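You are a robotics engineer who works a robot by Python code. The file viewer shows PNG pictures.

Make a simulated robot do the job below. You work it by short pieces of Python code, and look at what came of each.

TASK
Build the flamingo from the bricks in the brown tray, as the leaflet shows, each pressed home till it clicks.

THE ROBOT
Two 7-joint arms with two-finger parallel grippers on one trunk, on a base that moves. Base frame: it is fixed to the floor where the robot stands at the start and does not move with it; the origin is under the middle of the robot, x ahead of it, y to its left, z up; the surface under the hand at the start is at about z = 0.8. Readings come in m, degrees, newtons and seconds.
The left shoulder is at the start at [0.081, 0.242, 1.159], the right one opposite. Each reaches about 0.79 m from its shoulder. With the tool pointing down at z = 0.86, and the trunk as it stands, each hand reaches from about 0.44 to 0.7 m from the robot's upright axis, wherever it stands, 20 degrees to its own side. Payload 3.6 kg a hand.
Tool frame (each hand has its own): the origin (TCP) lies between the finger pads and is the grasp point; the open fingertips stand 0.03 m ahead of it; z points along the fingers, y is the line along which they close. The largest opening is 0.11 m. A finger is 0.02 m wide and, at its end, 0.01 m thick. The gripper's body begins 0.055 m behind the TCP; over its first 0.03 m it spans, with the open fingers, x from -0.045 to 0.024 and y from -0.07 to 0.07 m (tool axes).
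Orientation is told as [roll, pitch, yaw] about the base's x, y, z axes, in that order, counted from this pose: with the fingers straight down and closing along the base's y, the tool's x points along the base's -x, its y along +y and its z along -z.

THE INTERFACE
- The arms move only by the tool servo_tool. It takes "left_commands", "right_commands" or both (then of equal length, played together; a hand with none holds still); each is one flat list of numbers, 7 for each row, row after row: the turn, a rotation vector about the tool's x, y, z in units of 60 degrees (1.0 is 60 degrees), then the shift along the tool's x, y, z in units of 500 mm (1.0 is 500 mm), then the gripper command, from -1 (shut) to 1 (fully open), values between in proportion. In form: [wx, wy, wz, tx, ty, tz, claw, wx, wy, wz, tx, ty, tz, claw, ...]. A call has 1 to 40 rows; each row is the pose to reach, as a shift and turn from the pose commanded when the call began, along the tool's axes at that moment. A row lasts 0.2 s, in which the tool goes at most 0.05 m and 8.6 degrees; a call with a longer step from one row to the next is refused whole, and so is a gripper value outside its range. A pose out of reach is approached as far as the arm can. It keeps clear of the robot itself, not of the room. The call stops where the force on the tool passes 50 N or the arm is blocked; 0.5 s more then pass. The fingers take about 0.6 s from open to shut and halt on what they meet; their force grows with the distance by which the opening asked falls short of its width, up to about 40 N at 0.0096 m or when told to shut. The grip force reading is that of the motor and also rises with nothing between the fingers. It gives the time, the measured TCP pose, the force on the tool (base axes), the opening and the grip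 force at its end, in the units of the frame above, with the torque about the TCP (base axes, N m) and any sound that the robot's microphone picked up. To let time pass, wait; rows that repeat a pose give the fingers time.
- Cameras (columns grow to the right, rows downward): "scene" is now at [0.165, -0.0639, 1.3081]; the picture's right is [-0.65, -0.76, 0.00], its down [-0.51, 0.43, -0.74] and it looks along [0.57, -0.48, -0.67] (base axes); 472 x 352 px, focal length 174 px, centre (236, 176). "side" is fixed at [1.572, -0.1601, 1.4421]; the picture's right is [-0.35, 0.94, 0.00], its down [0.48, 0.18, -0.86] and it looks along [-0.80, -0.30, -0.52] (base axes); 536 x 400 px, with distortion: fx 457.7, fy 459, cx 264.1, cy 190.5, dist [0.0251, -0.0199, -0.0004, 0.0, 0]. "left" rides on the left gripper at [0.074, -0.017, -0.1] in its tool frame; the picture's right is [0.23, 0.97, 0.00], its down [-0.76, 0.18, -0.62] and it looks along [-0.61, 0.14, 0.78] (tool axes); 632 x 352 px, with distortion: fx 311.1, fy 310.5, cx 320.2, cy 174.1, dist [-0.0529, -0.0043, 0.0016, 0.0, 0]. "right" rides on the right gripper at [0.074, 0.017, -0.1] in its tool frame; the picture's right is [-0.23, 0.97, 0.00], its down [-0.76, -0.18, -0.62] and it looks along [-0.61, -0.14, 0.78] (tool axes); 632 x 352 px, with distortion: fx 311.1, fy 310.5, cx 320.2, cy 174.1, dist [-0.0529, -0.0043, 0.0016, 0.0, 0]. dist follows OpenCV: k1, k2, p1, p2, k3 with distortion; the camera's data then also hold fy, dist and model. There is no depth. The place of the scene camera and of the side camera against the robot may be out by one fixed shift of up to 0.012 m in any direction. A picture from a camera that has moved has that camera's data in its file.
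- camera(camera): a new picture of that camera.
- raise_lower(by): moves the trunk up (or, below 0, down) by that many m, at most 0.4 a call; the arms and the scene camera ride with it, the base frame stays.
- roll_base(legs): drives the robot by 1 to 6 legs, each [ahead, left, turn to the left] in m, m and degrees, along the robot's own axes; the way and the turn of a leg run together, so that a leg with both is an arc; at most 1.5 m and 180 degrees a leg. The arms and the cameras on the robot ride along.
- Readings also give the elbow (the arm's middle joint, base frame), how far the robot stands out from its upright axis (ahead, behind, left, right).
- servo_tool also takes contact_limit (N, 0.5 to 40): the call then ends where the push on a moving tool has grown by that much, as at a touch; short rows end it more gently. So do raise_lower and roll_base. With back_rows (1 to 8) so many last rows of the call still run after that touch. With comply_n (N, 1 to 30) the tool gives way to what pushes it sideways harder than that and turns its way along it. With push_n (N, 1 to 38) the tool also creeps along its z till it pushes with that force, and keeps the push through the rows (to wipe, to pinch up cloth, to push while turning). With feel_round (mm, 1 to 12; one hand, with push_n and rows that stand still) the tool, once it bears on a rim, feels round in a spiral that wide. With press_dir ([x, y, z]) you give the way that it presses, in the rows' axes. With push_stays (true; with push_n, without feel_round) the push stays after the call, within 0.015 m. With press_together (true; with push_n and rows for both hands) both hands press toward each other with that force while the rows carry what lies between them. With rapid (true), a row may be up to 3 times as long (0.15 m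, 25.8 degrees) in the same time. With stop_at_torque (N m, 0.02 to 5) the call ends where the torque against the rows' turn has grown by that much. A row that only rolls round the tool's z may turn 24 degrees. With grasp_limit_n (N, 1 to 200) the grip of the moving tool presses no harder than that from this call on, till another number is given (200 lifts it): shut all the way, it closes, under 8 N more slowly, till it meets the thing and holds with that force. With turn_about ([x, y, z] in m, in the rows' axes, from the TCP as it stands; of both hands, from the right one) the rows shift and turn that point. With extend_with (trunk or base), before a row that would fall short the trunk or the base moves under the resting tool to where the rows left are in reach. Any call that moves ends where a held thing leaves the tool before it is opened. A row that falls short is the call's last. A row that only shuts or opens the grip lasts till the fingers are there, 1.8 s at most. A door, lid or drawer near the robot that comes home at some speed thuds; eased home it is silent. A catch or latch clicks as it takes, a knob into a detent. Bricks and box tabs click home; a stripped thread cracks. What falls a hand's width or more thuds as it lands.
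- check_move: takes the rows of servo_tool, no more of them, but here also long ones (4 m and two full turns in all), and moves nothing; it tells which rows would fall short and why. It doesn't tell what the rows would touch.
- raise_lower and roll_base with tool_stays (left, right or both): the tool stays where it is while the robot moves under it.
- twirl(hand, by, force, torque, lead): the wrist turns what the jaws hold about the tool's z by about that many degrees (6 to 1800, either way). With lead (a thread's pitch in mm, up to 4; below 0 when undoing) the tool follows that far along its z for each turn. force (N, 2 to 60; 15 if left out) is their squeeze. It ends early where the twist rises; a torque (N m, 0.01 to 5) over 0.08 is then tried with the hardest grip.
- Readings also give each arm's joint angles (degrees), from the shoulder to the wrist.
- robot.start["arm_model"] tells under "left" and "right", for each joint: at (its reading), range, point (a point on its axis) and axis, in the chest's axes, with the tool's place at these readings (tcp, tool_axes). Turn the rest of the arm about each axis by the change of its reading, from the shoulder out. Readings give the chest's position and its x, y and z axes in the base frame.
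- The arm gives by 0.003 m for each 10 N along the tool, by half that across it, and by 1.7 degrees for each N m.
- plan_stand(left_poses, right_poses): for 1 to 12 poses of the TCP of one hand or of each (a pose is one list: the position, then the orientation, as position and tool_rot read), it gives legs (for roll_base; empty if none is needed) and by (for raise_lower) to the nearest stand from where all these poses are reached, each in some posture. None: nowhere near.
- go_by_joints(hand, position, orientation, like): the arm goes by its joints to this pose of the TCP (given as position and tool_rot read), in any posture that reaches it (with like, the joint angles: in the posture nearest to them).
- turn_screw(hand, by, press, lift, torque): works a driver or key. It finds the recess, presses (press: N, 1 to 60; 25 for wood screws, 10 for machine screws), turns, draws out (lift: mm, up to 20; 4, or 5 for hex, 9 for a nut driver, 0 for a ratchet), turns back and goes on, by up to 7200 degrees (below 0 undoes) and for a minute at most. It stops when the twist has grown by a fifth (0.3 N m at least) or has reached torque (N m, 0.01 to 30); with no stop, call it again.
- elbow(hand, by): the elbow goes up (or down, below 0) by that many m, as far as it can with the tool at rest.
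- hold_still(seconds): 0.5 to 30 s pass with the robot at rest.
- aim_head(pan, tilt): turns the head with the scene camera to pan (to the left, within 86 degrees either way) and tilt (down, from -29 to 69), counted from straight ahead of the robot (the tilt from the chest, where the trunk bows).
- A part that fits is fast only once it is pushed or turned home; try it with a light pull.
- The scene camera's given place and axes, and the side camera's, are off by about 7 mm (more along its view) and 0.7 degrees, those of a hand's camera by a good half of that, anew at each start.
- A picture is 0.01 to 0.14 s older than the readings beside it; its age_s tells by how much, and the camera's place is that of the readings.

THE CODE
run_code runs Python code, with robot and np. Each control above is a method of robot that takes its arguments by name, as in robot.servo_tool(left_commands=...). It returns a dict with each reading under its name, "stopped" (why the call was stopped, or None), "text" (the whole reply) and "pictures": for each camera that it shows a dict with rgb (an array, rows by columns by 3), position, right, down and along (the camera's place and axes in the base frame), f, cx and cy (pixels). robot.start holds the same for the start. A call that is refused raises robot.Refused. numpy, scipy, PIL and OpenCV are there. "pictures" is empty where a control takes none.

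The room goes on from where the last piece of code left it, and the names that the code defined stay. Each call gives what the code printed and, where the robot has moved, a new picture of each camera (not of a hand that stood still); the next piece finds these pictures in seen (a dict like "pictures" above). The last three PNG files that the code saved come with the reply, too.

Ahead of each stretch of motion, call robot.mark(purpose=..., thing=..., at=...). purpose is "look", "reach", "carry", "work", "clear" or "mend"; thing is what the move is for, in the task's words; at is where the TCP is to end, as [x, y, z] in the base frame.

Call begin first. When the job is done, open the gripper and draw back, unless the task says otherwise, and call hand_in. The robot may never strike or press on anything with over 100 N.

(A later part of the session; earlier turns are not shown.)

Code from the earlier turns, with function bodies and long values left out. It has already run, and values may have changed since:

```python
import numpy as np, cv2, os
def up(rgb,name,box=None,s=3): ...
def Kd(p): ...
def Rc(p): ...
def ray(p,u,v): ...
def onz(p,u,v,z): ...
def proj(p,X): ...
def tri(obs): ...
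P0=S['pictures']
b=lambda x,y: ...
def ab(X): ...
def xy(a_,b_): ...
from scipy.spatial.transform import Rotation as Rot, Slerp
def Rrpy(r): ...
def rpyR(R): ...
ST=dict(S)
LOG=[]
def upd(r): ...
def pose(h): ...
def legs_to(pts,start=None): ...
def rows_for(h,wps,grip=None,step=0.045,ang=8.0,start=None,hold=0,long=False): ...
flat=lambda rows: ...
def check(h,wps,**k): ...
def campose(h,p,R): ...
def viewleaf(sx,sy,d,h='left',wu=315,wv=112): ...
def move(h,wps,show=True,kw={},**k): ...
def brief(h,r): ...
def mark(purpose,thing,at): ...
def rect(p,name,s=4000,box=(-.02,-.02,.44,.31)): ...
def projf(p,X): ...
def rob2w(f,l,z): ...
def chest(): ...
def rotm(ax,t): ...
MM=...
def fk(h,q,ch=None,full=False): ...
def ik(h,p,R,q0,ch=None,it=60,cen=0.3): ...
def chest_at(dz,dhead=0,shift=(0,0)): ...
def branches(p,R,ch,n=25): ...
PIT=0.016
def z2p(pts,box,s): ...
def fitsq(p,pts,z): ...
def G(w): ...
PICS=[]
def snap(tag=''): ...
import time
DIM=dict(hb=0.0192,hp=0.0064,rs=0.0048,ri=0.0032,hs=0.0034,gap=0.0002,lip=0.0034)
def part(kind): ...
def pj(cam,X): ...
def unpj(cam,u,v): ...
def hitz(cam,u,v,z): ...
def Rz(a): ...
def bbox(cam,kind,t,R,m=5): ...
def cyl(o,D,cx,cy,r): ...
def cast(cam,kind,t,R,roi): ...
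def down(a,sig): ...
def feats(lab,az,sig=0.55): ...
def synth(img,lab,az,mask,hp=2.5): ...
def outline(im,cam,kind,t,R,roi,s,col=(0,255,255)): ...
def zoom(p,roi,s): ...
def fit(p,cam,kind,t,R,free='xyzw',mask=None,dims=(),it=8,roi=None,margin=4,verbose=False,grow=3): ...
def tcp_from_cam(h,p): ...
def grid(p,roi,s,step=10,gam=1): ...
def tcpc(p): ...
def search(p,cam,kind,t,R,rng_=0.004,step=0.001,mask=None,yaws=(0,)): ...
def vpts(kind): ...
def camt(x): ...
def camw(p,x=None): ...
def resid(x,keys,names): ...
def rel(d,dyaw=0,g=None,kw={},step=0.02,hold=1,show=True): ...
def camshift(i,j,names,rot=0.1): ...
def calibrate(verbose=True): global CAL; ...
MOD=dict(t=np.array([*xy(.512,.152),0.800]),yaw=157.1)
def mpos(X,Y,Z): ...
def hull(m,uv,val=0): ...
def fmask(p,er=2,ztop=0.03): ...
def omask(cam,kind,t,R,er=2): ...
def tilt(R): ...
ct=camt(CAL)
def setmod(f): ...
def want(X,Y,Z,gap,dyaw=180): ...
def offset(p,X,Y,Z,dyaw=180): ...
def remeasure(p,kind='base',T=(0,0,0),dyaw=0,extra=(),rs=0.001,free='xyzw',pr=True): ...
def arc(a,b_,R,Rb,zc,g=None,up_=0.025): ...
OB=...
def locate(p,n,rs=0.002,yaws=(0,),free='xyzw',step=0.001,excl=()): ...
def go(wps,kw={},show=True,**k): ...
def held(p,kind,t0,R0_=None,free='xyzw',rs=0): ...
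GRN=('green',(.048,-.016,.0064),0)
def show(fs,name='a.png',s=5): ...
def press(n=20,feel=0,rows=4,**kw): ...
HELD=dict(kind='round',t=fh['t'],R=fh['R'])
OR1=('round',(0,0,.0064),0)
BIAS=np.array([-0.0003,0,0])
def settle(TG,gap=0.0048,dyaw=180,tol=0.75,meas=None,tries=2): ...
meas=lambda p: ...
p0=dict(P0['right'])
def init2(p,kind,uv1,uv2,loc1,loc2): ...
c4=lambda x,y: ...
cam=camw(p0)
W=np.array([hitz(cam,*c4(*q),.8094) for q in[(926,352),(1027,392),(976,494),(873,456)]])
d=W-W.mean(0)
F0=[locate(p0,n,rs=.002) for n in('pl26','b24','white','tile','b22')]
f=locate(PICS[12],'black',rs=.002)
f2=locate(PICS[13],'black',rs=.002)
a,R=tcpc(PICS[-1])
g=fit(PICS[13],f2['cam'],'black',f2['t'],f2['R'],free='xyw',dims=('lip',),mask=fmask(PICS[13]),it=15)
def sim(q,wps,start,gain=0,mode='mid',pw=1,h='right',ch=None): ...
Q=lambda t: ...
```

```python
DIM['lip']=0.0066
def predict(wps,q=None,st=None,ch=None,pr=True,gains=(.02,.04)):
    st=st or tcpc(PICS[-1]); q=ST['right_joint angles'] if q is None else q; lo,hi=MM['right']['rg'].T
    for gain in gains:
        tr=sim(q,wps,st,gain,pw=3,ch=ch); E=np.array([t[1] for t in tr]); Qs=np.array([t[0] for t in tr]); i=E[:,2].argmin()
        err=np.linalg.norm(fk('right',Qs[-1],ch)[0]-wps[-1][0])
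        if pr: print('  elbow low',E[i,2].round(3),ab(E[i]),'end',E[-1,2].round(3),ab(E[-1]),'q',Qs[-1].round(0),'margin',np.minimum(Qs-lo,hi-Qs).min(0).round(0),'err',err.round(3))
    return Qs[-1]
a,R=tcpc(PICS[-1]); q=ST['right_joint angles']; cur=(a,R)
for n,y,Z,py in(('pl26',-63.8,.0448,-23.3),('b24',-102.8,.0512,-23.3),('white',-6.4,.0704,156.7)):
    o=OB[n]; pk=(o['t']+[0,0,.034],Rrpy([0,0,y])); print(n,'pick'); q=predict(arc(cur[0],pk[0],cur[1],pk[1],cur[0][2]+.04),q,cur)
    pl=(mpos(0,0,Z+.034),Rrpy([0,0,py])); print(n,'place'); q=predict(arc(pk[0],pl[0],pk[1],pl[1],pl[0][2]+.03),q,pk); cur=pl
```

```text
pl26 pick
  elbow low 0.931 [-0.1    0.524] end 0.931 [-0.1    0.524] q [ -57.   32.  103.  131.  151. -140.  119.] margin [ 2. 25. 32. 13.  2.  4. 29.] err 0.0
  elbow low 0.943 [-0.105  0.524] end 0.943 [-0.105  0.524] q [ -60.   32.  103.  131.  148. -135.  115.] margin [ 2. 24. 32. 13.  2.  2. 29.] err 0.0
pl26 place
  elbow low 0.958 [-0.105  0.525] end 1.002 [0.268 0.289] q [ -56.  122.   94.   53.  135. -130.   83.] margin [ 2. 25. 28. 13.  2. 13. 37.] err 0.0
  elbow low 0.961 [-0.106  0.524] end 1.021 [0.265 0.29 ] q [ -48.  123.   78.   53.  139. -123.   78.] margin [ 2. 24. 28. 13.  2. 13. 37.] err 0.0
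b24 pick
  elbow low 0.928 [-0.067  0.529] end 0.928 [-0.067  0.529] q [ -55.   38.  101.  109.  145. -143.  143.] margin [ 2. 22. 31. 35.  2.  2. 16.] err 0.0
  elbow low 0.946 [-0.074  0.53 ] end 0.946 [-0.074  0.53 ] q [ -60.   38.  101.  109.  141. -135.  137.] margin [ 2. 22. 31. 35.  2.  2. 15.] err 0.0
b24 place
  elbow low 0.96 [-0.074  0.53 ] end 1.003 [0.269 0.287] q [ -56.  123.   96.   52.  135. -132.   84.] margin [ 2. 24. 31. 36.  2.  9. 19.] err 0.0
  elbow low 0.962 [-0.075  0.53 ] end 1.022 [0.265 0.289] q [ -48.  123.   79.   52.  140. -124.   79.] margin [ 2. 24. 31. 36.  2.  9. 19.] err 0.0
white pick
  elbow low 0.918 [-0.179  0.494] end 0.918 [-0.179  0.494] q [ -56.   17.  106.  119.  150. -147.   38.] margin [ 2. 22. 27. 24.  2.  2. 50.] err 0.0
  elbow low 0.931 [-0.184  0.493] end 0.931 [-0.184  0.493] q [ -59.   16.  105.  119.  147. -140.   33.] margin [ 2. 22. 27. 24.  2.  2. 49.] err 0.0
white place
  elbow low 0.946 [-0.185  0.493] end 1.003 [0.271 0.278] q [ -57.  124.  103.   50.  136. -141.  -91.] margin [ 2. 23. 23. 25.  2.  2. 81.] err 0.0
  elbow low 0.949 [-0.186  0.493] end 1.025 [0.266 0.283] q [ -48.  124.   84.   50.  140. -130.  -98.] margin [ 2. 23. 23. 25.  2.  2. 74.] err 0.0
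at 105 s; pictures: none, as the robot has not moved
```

```python
def release(thing,w=.046):
    global HELD
    a,R=tcpc(PICS[-1]); mark('clear',thing,a+[0,0,.03]); b_=a-[0,0,.001]
    r,p=go([(b_,R,None,.012),(b_,R,G(w)),(b_,R,G(w))],hold=0); HELD=None; return r,p
def reach(n,thing,yaw,w,zc,hz=.060,up_=.028,dx=0):
    a,R=tcpc(PICS[-1]); o=OB[n]; hv=o['t']+[0,0,hz]+Rz(o['yaw'])@[dx,0,0]
    wps=arc(a,hv,R,Rrpy([0,0,yaw]),zc,G(w),up_=up_); c=check('right',wps); print(c); assert 'every' in c
    mark('reach',thing,hv-[0,0,hz-.035])
    r,p=go(wps,hold=1); print('elbow',r['right_elbow'][2],ab(r['right_elbow'])); return r,p
r,p=release('second orange round brick')
OR2=('round',(0,0,.0256),0)
fb=remeasure(p,extra=[GRN,OR1,OR2],rs=0)
r,p=reach('pl26','long pink plate',OB['pl26']['yaw'],.046,.905,hz=.058)
f=locate(p,'pl26',rs=.004,step=.00133); show([f],s=4)
```

```text
t 106.0 stop None F [0.4, -0.6, -0.3] w 0.0461 gf 0.1 heard None
  pic 24 cam-tcp [ 0.9033 -0.2904  0.8587] [  0.03   0.1  -23.47] err mm [-0.1 -1.2 -0.2] q [-52.9, 120.7, 84.4, 55.7, 135.6, -122.3, 79.7]
model [ 0.9026 -0.2897  0.7987] 156.95 rms 13.5
right hand would fall short: row 17 (row 17: joint 2, 5 at its end (1 is at the shoulder); short by 0.008 m and 0.0 degrees; another posture of the arm reaches the last pose; with extend_with the robot looks for a place from which the rows are in reach)
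Traceback (most recent call last):
  File "code48", line 14, in <module>
    r,p=reach('pl26','long pink plate',OB['pl26']['yaw'],.046,.905,hz=.058)
        ~~~~~^^^^^^^^^^^^^^^^^^^^^^^^^^^^^^^^^^^^^^^^^^^^^^^^^^^^^^^^^^^^^^
  File "code48", line 8, in reach
    wps=arc(a,hv,R,Rrpy([0,0,yaw]),zc,G(w),up_=up_); c=check('right',wps); print(c); assert 'every' in c
                                                                                            ^^^^^^^^^^^^
AssertionError
at 106 s; pictures: scene, right, side
```

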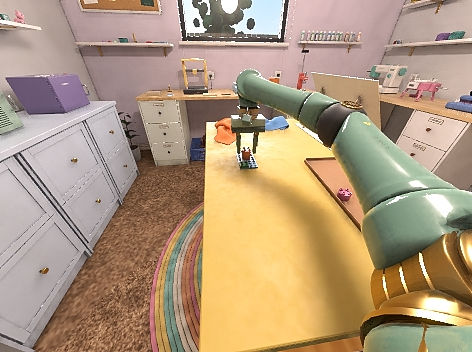

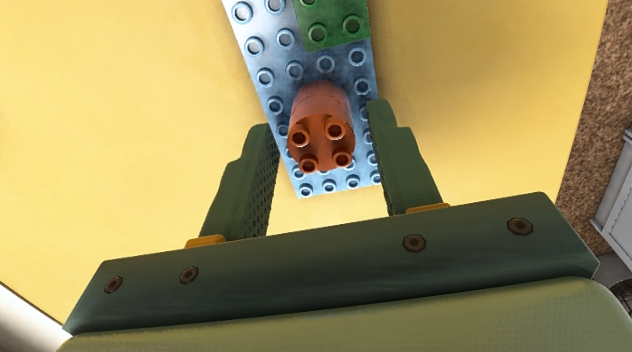

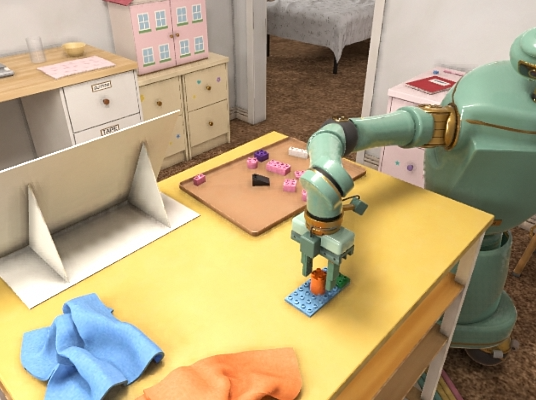

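```python
def arc(a,b_,R,Rb,zc,g=None,up_=0.025,z2=None,via=None):
    d=b_-a; m1=a+d*.12; m2=a+d*.88; m1[2]=zc; m2[2]=max(zc-.005,b_[2]+.008) if z2 is None else z2
    ya,yb=rpyR(R)[2],rpyR(Rb)[2]
    sl=Slerp([0,1],Rot.from_matrix([R,Rb])); mid=[]
    if via is not None: mid=[(np.array(via,float),sl(.5).as_matrix(),None,.04)]
    return [(a+[0,0,up_],R,None,.015),(m1,sl(.1).as_matrix(),None,.03)]+mid+[(m2,sl(.92).as_matrix(),g,.04),(b_,Rb,g,.02)]
def reach(n,thing,yaw,w,zc,hz=.060,up_=.028,dx=0,z2=.875,via=None):
    a,R=tcpc(PICS[-1]); o=OB[n]; hv=o['t']+[0,0,hz]+Rz(o['yaw'])@[dx,0,0]
    wps=arc(a,hv,R,Rrpy([0,0,yaw]),zc,G(w),up_=up_,z2=z2,via=via); c=check('right',wps); print(c); assert 'every' in c
    mark('reach',thing,hv-[0,0,hz-.035])
    r,p=go(wps,hold=1); print('elbow',r['right_elbow'][2],ab(r['right_elbow'])); return r,p
r,p=reach('pl26','long pink plate',OB['pl26']['yaw'],.046,.897,hz=.054,z2=.87)
f=locate(p,'pl26',rs=.004,step=.00133); show([f],s=4)
```

```text
every row is in reach
t 109.6 stop None F [0.4, 0.1, 0.5] w 0.0461 gf 0.0 heard None
  pic 25 cam-tcp [ 0.4651 -0.4211  0.8558] [  0.28  -0.04 -63.79] err mm [-0.3  0.3 -1.2] q [-59.2, 32.8, 107.4, 130.7, 156.1, -141.9, 121.3]
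elbow 0.9371 [-0.083  0.53 ]
pl26 [ 0.4628 -0.4223  0.803 ] -63.8 rms 8.8 | free z [ 0.4629 -0.4225  0.8026] -63.81 in tool [-0.2 -2.9 53.1]
at 110 s; pictures: scene, right, side, a.png
```

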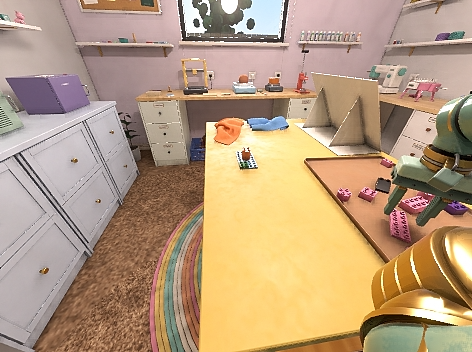

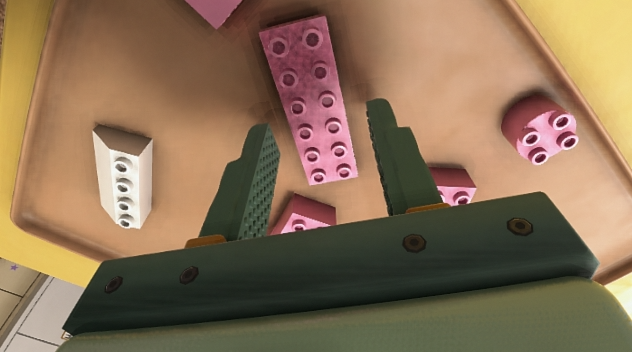

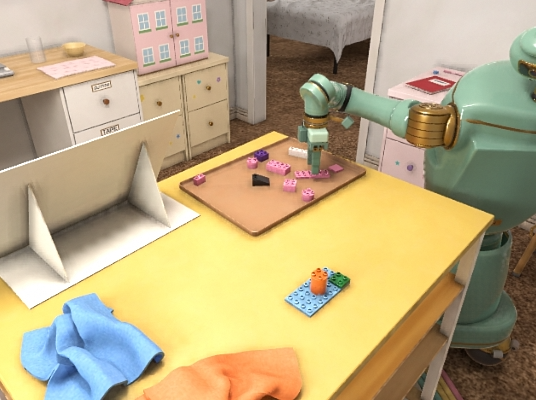

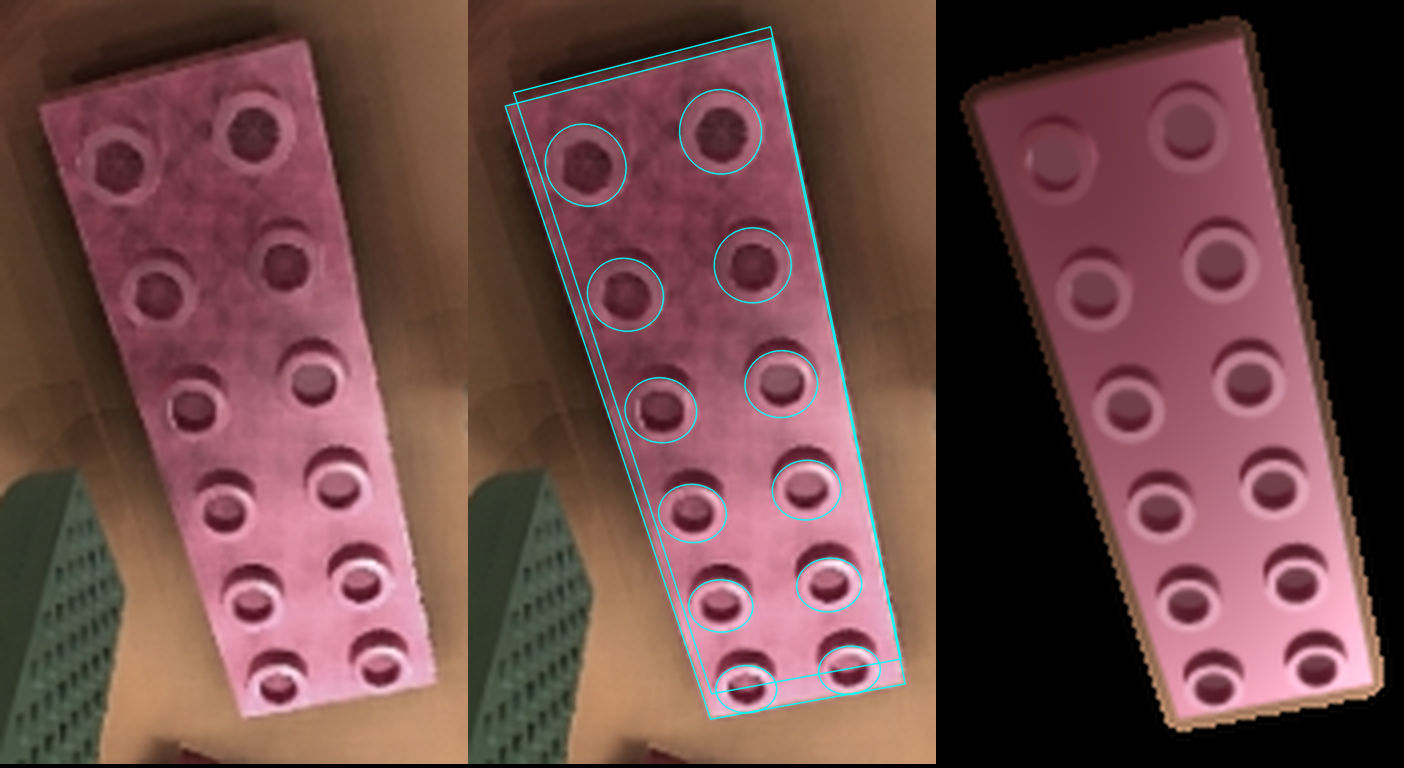

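```python
def refit(p,n,rs=.002):
    o=OB[n]; f=locate(p,n,rs=rs); g=fit(p,f['cam'],o['kind'],f['t'],f['R'],mask=fmask(p,1),it=10); a,R=tcpc(p)
    return g,R.T@(g['t']-a)
a,R=tcpc(PICS[-1]); o=OB['pl26']; Rg=Rrpy([0,0,o['yaw']]); g=np.array([.4629,-.4225,.8026+.0313])
r,p=go([(g,Rg,G(.039),.008)],hold=1)
f,tt=refit(p,'pl26')
if 0.030<tt[2]<0.0326 and abs(tt[1])<.0025 and r['right_ft_force'][2]<2.5:
    a,R=tcpc(p); r,p=go([(a,R,-1)],hold=1,kw=dict(grasp_limit_n=32))
    fh=held(p,'pl26',[tt[0],0,tt[2]]); show([fh],s=4)
OB['rdA']=dict(kind='round',t=np.array([.587,-.400,.803]),yaw=-36.5)
f1=locate(PICS[25],'rdA',rs=.005,step=.00125); f2=locate(PICS[25],'white',rs=.004,step=.00133); show([f1,f2],'b.png',s=4)
```

```text
t 111.6 stop None F [0.1, 0.3, -0.4] w 0.0393 gf 0.0 heard None
  pic 26 cam-tcp [ 0.4621 -0.4224  0.8328] [ -0.4    0.19 -63.6 ] err mm [-0.8  0.1 -1.1] q [-56.0, 31.6, 102.5, 131.7, 151.6, -141.7, 120.1]
pl26 [ 0.4625 -0.4218  0.803 ] -63.68 rms 9.7 | free z [ 0.4626 -0.4222  0.8024] -63.69 in tool [-0.2  0.8 30.4]
t 112.6 stop None F [0.6, -0.2, 0.2] w 0.0309 gf 30.0 heard None
  pic 27 cam-tcp [ 0.4628 -0.4211  0.8351] [ -0.42   0.04 -63.64] err mm [0.7 1.2 2.3] q [-56.0, 31.7, 102.5, 131.8, 151.5, -141.6, 120.2]
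held [-0.46  0.01 30.43] [ 0.   0.  -0.4] rms 10.5
rdA [ 0.5845 -0.3994  0.803 ] -36.78 rms 10.0 | free z [ 0.5843 -0.3993  0.8033] -36.76 in tool [-33.  116.3  53.1]
white [ 0.3521 -0.4913  0.803 ] -6.46 rms 7.5 | free z [ 0.3522 -0.4911  0.8032] -6.47 in tool [ -12.8 -132.4   51.9]
at 113 s; pictures: scene, right, side, a.png, b.png
```

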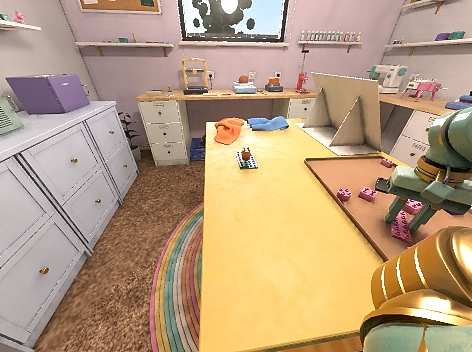

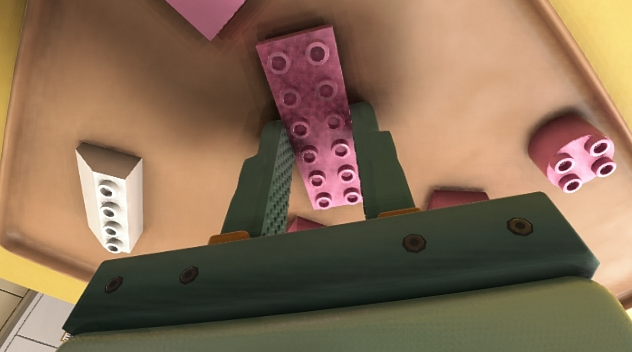

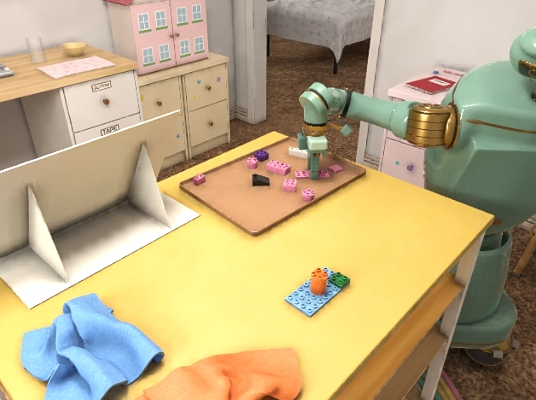

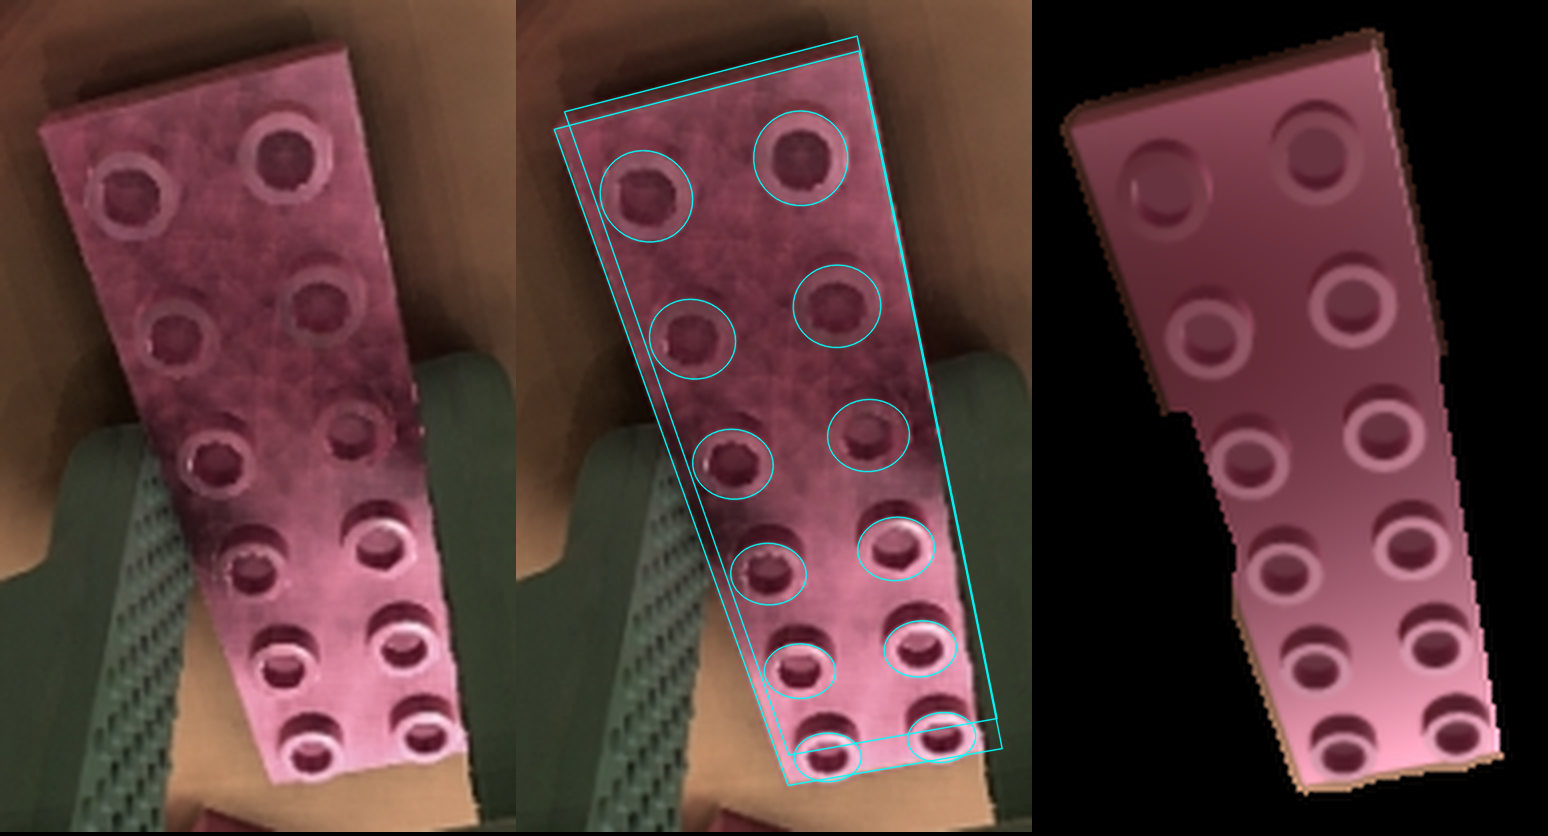

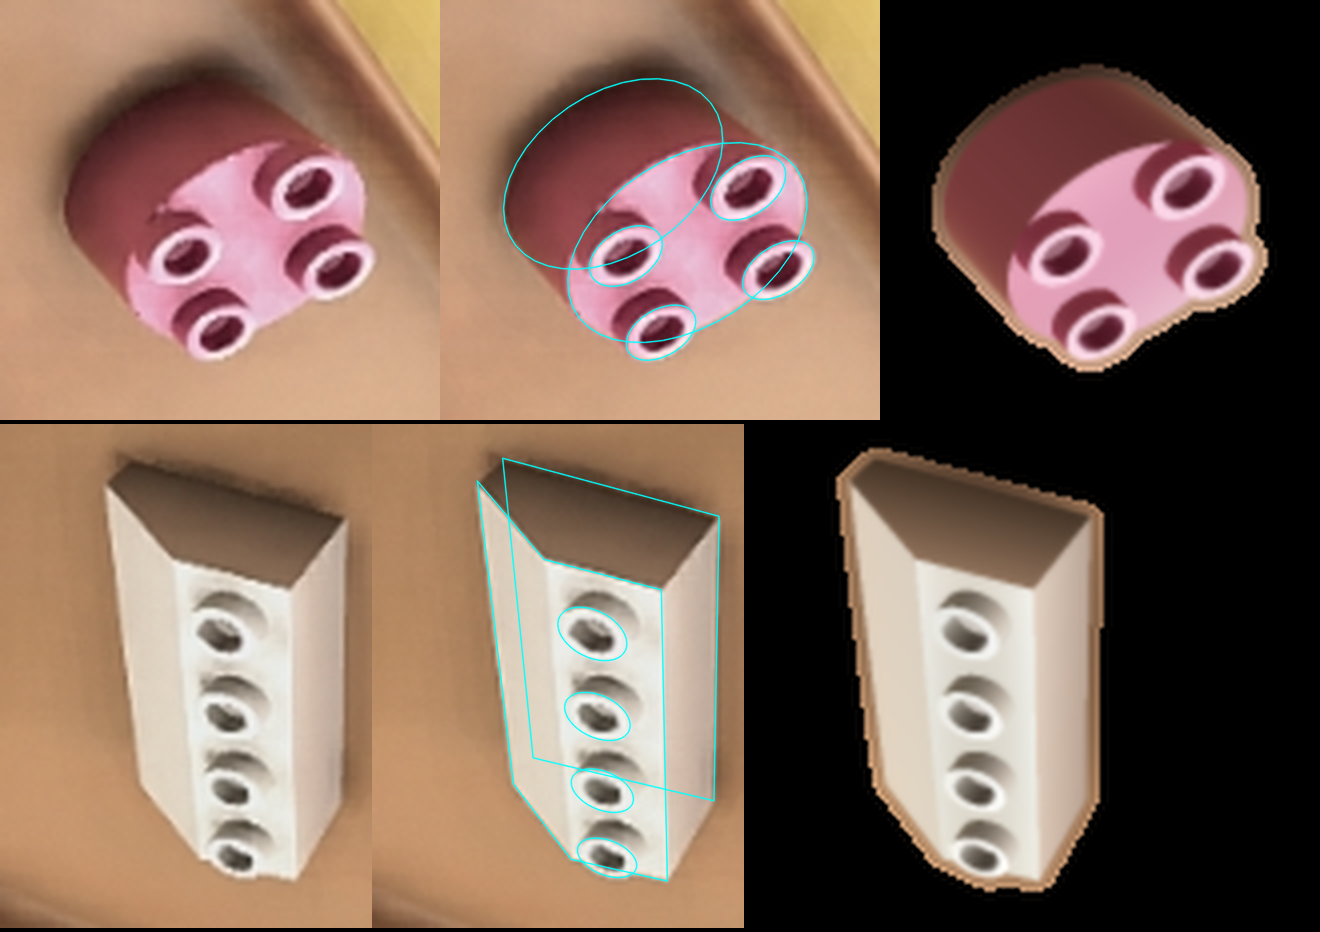

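```python
HELD=dict(kind='pl26',t=fh['t'],R=fh['R']); TG=(0,0,.0448); MOD['t']=np.array([.903,-.2895,.7997])
def carry(thing,TG,zc,gap=.009,dyaw=180,up_=.028,z2=None,via=None):
    a,R=tcpc(PICS[-1]); w=want(*(np.array(TG)+BIAS),gap,dyaw)
    wps=arc(a,w[0],R,w[1],zc,up_=up_,z2=w[0][2]+.012 if z2 is None else z2,via=via); c=check('right',wps); print(c); assert 'every' in c
    mark('carry',thing,want(*TG,0,dyaw)[0])
    r,p=go(wps,hold=1); return r,p
r,p=carry('long pink plate',TG,.872)
fh=held(p,'pl26',HELD['t'],HELD['R']); fh6=held(p,'pl26',HELD['t'],HELD['R'],free='xyzabw')
meas=lambda p: remeasure(p,extra=[GRN,OR1,OR2],rs=.002)
fb=meas(p); print(offset(p,*TG)); show([fh6,fb],s=4)
```

```text
every row is in reach
t 117.0 stop None F [0.2, 0.0, 0.3] w 0.0309 gf 30.3 heard None
  pic 28 cam-tcp [ 0.903  -0.2905  0.8862] [  0.2   -0.11 -23.69] err mm [ 0.2 -1.   2.3] q [-52.9, 121.9, 89.3, 53.6, 136.8, -129.0, 83.1]
held [-0.56 -0.04 30.53] [ 0.    0.   -0.33] rms 13.5
held [-0.47  0.11 30.41] [-0.87  0.15 -0.37] rms 13.3
model [ 0.9034 -0.2892  0.8003] 157.08 rms 14.3
(array([-0.66,  1.25, 10.64]), array([-0.2 ,  0.11, -0.37]))
at 117 s; pictures: scene, right, side, a.png
```

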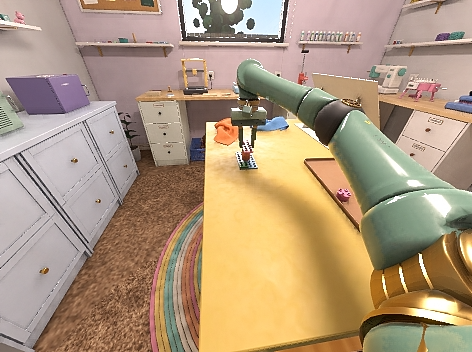

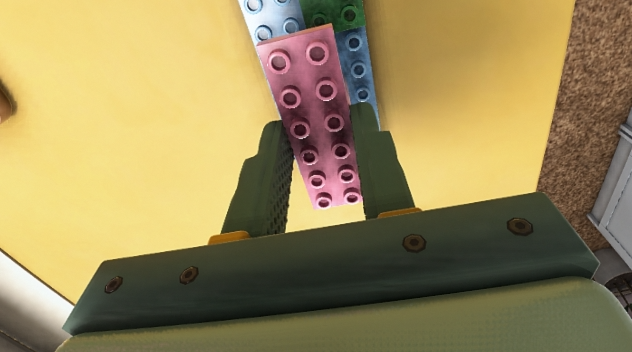

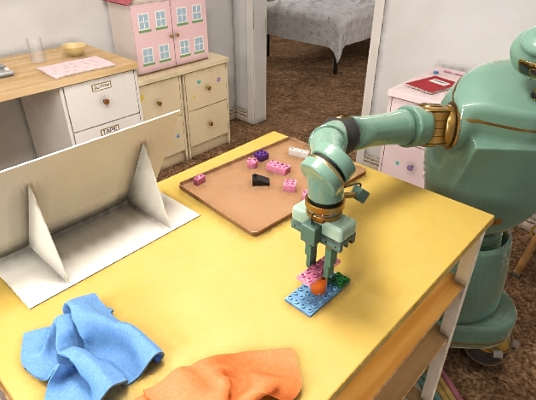

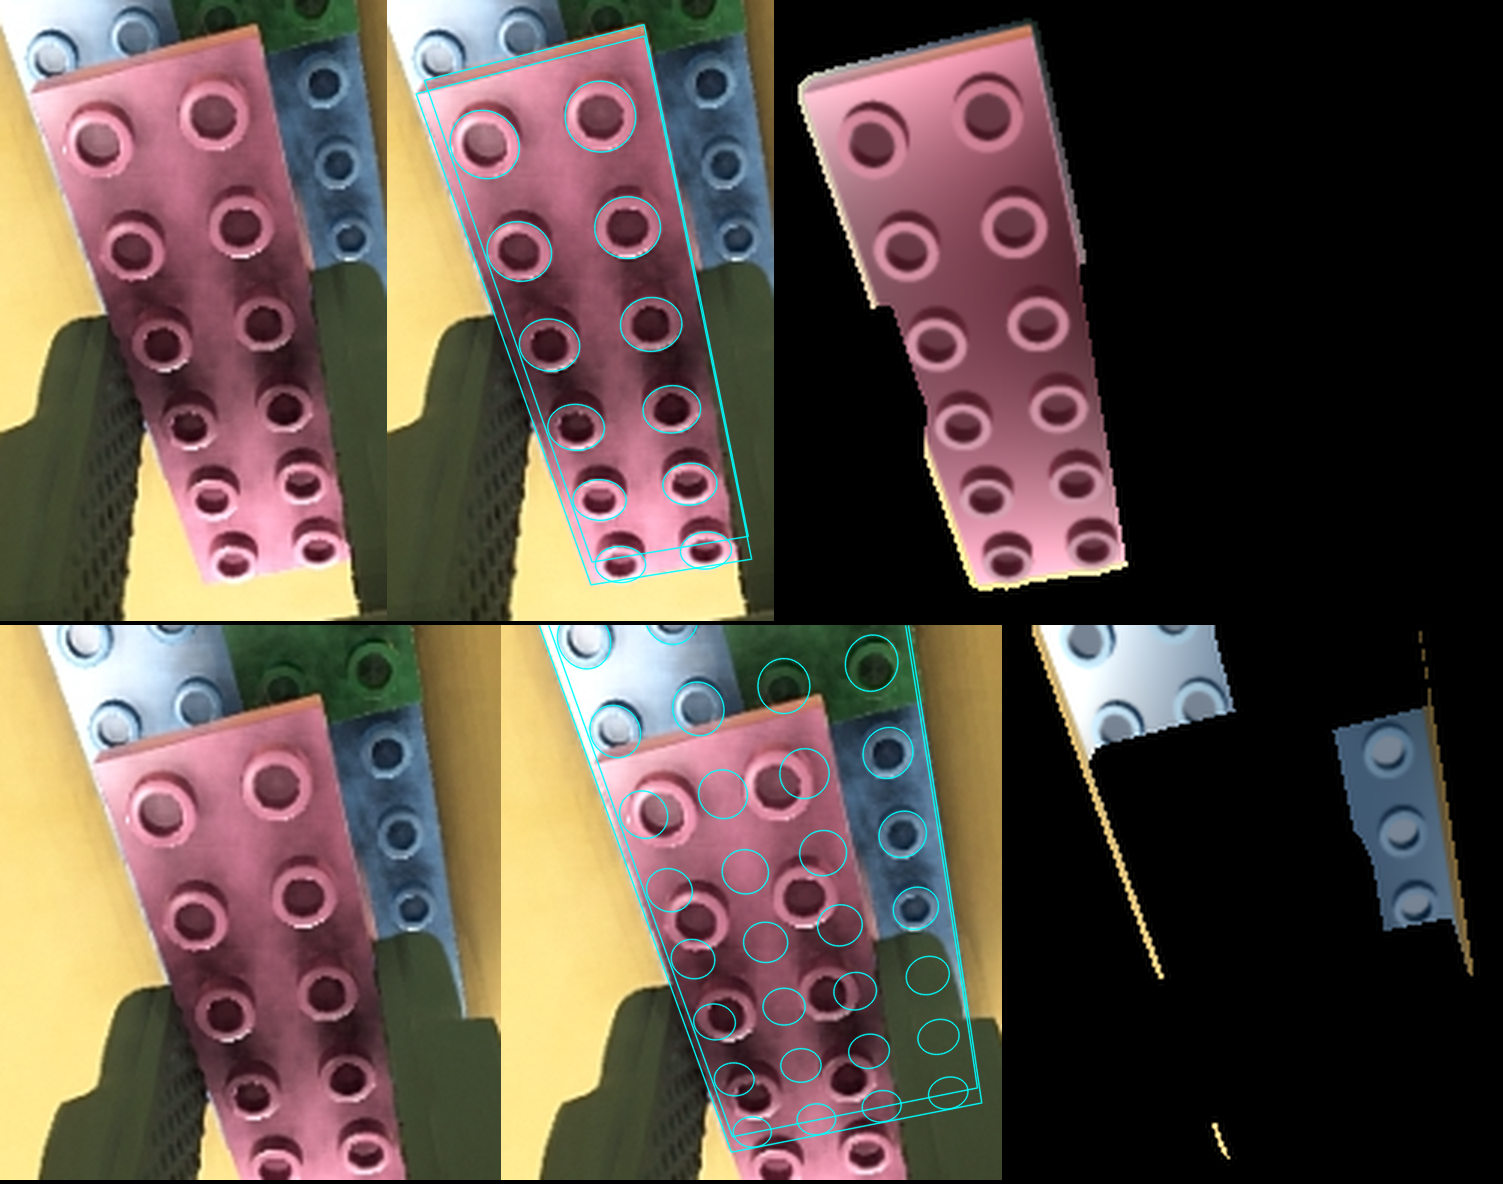

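```python
ok,fb=settle(TG,meas=meas)
if ok:
    mark('work','long pink plate',want(*TG,0)[0])
    r,p=press(20,rows=5); fb=meas(p); print(offset(p,*TG)); fh=held(p,'pl26',HELD['t'],HELD['R'],free='xyzabw')
    up(robot.camera(camera='side')['pictures']['side']['rgb'],'a.png',(270,230,370,330),8)
```

```text
t 117.7 stop None F [0.7, -0.4, -0.1] w 0.0309 gf 30.0 heard None
  pic 29 cam-tcp [ 0.9027 -0.2894  0.8808] [  0.15  -0.16 -23.65] err mm [-0.6 -0.3  0.4] q [-53.5, 121.6, 89.2, 54.2, 136.2, -127.9, 82.8]
model [ 0.9031 -0.2883  0.8004] 157.15 rms 13.5
offset [-0.62  1.11  5.13] [-0.15  0.16 -0.4 ]
t 118.6 stop None F [0.5, -0.2, 0.5] w 0.0309 gf 30.5 heard None
  pic 30 cam-tcp [ 0.9035 -0.2881  0.8777] [  0.02   0.21 -23.03] err mm [ 0.6  0.1 -2.5] q [-53.5, 121.9, 89.1, 53.8, 136.5, -128.0, 82.2]
model [ 0.9032 -0.2879  0.7981] 157.3 rms 14.0
offset [-0.74  0.03  4.4 ] [-0.02 -0.21  0.08]
t 119.7 stop None F [3.8, -1.7, 19.6] T [-0.13, 0.05, 0.03] w 0.0309 HEARD click went None
  pic 31 cam-tcp [ 0.9034 -0.2882  0.8743] [  0.26  -0.16 -23.12]
model [ 0.9042 -0.288   0.7989] 157.6 rms 14.7
(array([0.04, 0.35, 0.24]), array([-0.26,  0.17, -0.31]))
held [-0.46  0.08 30.37] [-0.69  0.17 -0.35] rms 13.5
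at 120 s; pictures: scene, right, side, a.png
```

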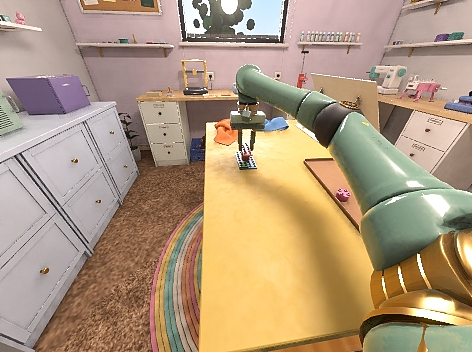

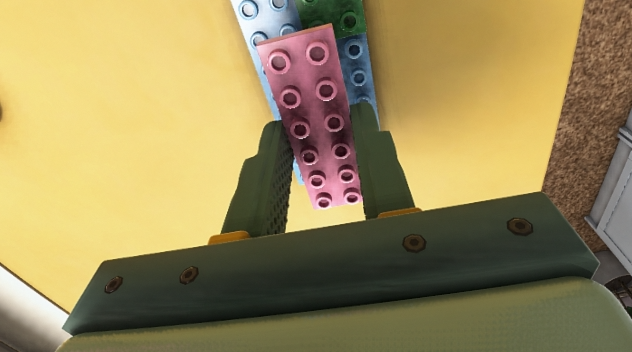

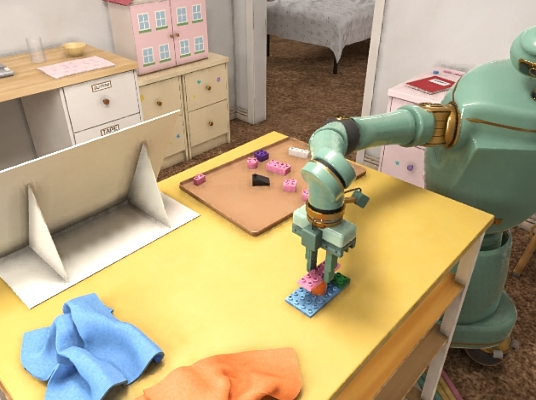

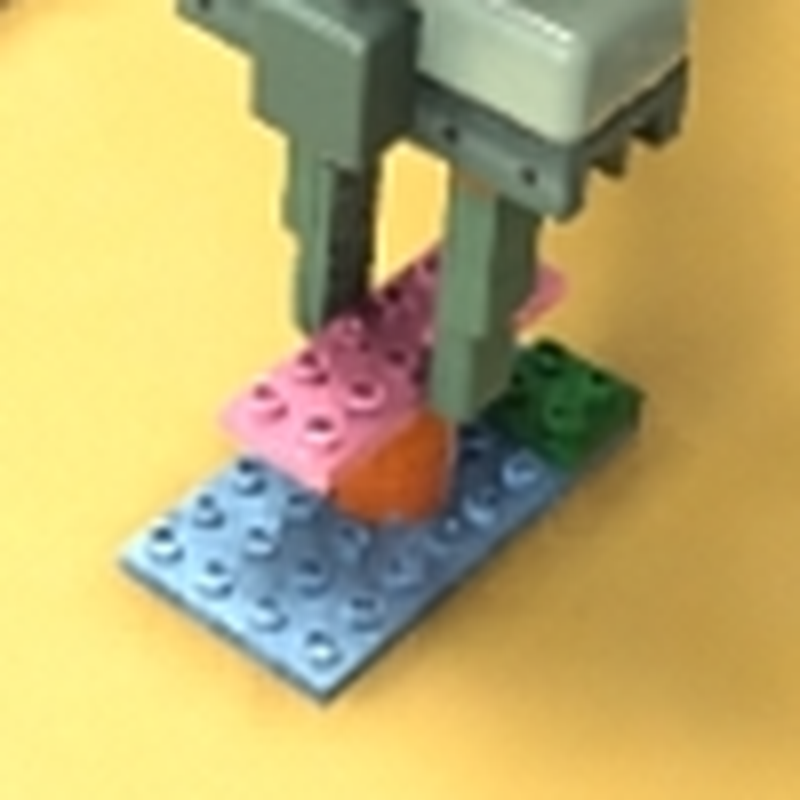

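```python
r,p=release('long pink plate')
PL=('pl26',(0,0,.0448),0)
f1=remeasure(p,extra=[GRN,OR1,OR2,PL],rs=0); f2=remeasure(p,'pl26',PL[1],rs=0)
OB['b24']['t']+=np.array([-.002,-.0005,0])
r,p=reach('b24','pink 2x4 brick',OB['b24']['yaw'],.046,.905,hz=.060,z2=.875,up_=.022)
f=locate(p,'b24',rs=.003,step=.001); show([f],s=4)
```

```text
t 120.6 stop None F [0.1, 0.7, -0.3] w 0.0457 gf 0.1 heard None
  pic 32 cam-tcp [ 0.9031 -0.288   0.8738] [ -0.29   0.22 -23.25] err mm [-0.3  0.1  0.5] q [-53.6, 121.8, 88.1, 54.3, 136.3, -127.1, 82.0]
model [ 0.9041 -0.2882  0.7988] 157.31 rms 13.9
model [ 0.904  -0.2884  0.7992] 157.07 rms 11.9
every row is in reach
t 125.5 stop None F [-0.6, 0.5, 0.1] w 0.0457 gf 0.1 heard None
  pic 33 cam-tcp [ 0.4717 -0.5228  0.8615] [   0.18    0.01 -102.57] err mm [ 0.4 -2.1 -1.5] q [-61.4, 38.4, 105.7, 107.6, 147.5, -140.8, 140.7]
elbow 0.9461 [-0.052  0.538]
b24 [ 0.4695 -0.5201  0.803 ] -102.76 rms 10.2 | free z [ 0.4696 -0.5199  0.8034] -102.8 in tool [ 2.3 -2.9 58.1]
at 126 s; pictures: scene, right, side, a.png
```

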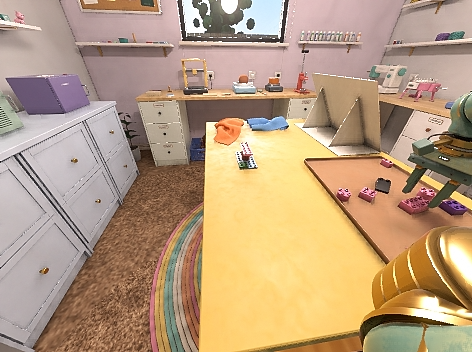

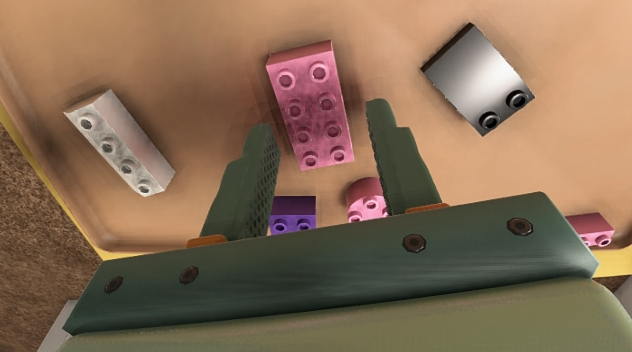

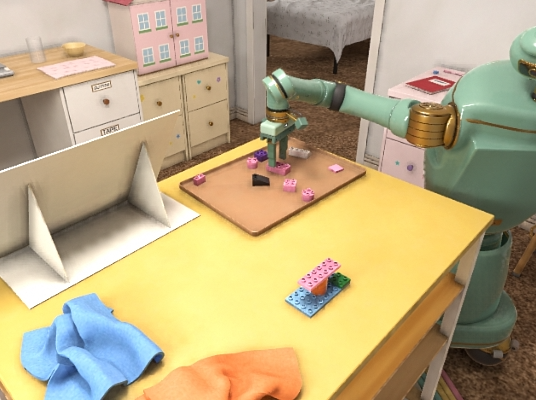

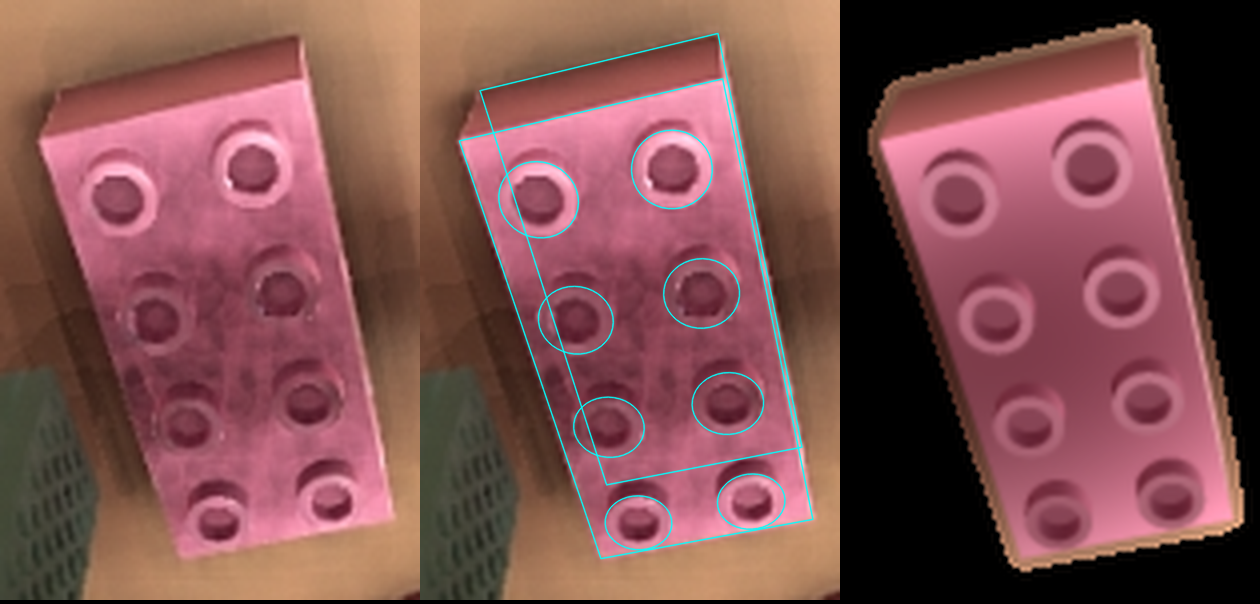

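```python
BUILT=[('base',(0,0,0),0),GRN,OR1,OR2,PL]
def fitmodel(p,rs=.002,it=10,free='xyzw',pr=True,update=True,parts=None):
    parts=parts or BUILT; cam=camw(p); mk=fmask(p,1)
    if HELD: mk&=omask(ct,HELD['kind'],HELD['t'],HELD['R'],1)
    t=MOD['t'].copy(); R=Rz(MOD['yaw']); piv=np.array([0,0,parts[-1][1][2]])
    bb=np.array([bbox(cam,k,t+R@np.array(T),R@Rz(d),12) for k,T,d in parts]); roi=(bb[:,0].min(),bb[:,1].min(),bb[:,2].max(),min(bb[:,3].max(),250))
    img=p['rgb'][roi[1]:roi[3],roi[0]:roi[2]].astype(float); mk=mk[roi[1]:roi[3],roi[0]:roi[2]]
    def app(t,R,d):
        dd=dict(zip(free,d)); R2=Rot.from_rotvec(np.array([dd.get(k,0) for k in 'abw'])/0.03).as_matrix()@R
        return t+R@piv+np.array([dd.get(k,0) for k in 'xyz'])-R2@piv,R2
    def rend(t,R):
        c=[cast(cam,k,t+R@np.array(T),R@Rz(d),roi) for k,T,d in parts]; j=np.argmin([x[2] for x in c],0); anyh=np.min([x[2] for x in c],0)<9
        return [(np.where((j==i)&anyh,x[0],-1),x[1]) for i,x in enumerate(c)],anyh
    def ev(t,R,m,keep=None):
        L,anyh=rend(t,R); Fs=[feats(np.where(anyh,-1,0),L[0][1])]
        for lab,az in L:
            if (lab>0).any(): Fs.append(feats(lab,az))
        F=np.concatenate(Fs,-1); A=F[m].astype(float); co=np.linalg.solve(A.T@A+1e-2*np.eye(A.shape[1]),A.T@img[m]); out=F@co
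        res=((img-out)*m[...,None]).astype(np.float32); res=res-cv2.GaussianBlur(res,(0,0),2.5)/np.maximum(cv2.GaussianBlur(m.astype(np.float32),(0,0),2.5),1e-3)[...,None]
        return res[m].ravel(),out
    def msk(t,R,g): return mk&(cv2.dilate((down(rend(t,R)[1],.5)>.3).astype(np.uint8),cv2.getStructuringElement(cv2.MORPH_ELLIPSE,(2*g+1,2*g+1)))>0)
    if rs:
        m=msk(t,R,7); cs=[t+[dx,dy,0] for dx in np.arange(-rs,rs+1e-9,.001) for dy in np.arange(-rs,rs+1e-9,.001)]
        t=min(cs,key=lambda c:ev(c,R,m)[0].std())
    n=len(free)
    for k in range(it):
        m=msk(t,R,3); r0,out=ev(t,R,m); hh=2e-4
        J=np.array([(ev(*app(t,R,hh*e),m)[0]-ev(*app(t,R,-hh*e),m)[0])/(2*hh) for e in np.eye(n)]).T
        w=1/(1+(r0/(2.5*r0.std()))**2); d=-np.linalg.solve((J.T*w)@J+1e3*np.eye(n),(J.T*w)@r0)
        d=d*min([1,2,3.5],key=lambda s_:np.sum(w*ev(*app(t,R,d*s_),m)[0]**2)); t,R=app(t,R,d)
        if np.abs(d).max()<4e-5: break
    yaw=np.degrees(np.arctan2(R[1,0],R[0,0]))%360
    if update: MOD['t'],MOD['yaw']=t,yaw
    if pr: print('model',t,round(yaw,2),'rms',round(r0.std(),1),'it',k, '' if 'a' not in free else Rot.from_matrix(Rz(yaw).T@R).as_rotvec(degrees=True).round(2))
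    k,T,d=parts[-1]
    return dict(t=t+R@np.array(T),R=R@Rz(d),roi=roi,out=out,m=m,kind=k,cam=cam,p=p,yaw=yaw)
def grip(n,hz,w0,yaw=None,dx=0,lim=200,R0_=None):
    o=OB[n]; yaw=o['yaw'] if yaw is None else yaw; g=o['t']+[0,0,hz]+Rz(o['yaw'])@[dx,0,0]; Rg=Rrpy([0,0,yaw])
    wps=[(g,Rg,G(w0),.009),(g,Rg,None),(g,Rg,-1)]; c=check('right',wps); assert 'every' in c,c
    r,p=go(wps,hold=1,kw=dict(grasp_limit_n=lim))
    t0=Rg.T@(o['t']-g); return held(p,o['kind'],t0,Rg.T@Rz(o['yaw']),rs=.001)
MOD['t']=np.array([.9038,-.2886,.7997]); MOD['yaw']=157.2
fh=grip('b24',.0355,.040); assert 0.028<ST['right_grip_width']<0.033
HELD=dict(kind='b24',t=fh['t'],R=fh['R']); TG=(0,0,.0512)
r,p=carry('pink 2x4 brick',TG,.878)
fh=held(p,'b24',HELD['t'],HELD['R'])
t0=time.time(); fb=fitmodel(p); print(offset(p,*TG),time.time()-t0); show([fh,fb],s=4)
```

```text
t 127.2 stop None F [0.2, 0.4, -0.2] w 0.0307 gf 40.2 heard None
  pic 34 cam-tcp [ 0.47   -0.5204  0.8379] [  -0.29   -0.   -102.97] err mm [ 0.6 -0.3 -0.6] q [-58.0, 37.3, 101.5, 109.5, 143.3, -139.1, 139.9]
held [-0.25 -0.02 33.81] [0.   0.   0.07] rms 9.4
every row is in reach
t 132.1 stop None F [-0.2, 0.5, -0.8] w 0.0307 gf 39.7 heard None
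  pic 35 cam-tcp [ 0.9027 -0.2877  0.8956] [  0.32  -0.28 -22.64] err mm [-1.1  0.9  1.9] q [-52.4, 122.1, 91.3, 53.9, 137.7, -131.9, 84.6]
held [-0.3  -0.07 33.81] [0.   0.   0.17] rms 12.5
model [ 0.9048 -0.2894  0.7995] 157.45 rms 13.3 it 4 
(array([ 2.19, -0.91, 11.08]), array([-0.32,  0.28, -0.16])) 33.66758060455322
at 132 s; pictures: scene, right, side, a.png
```

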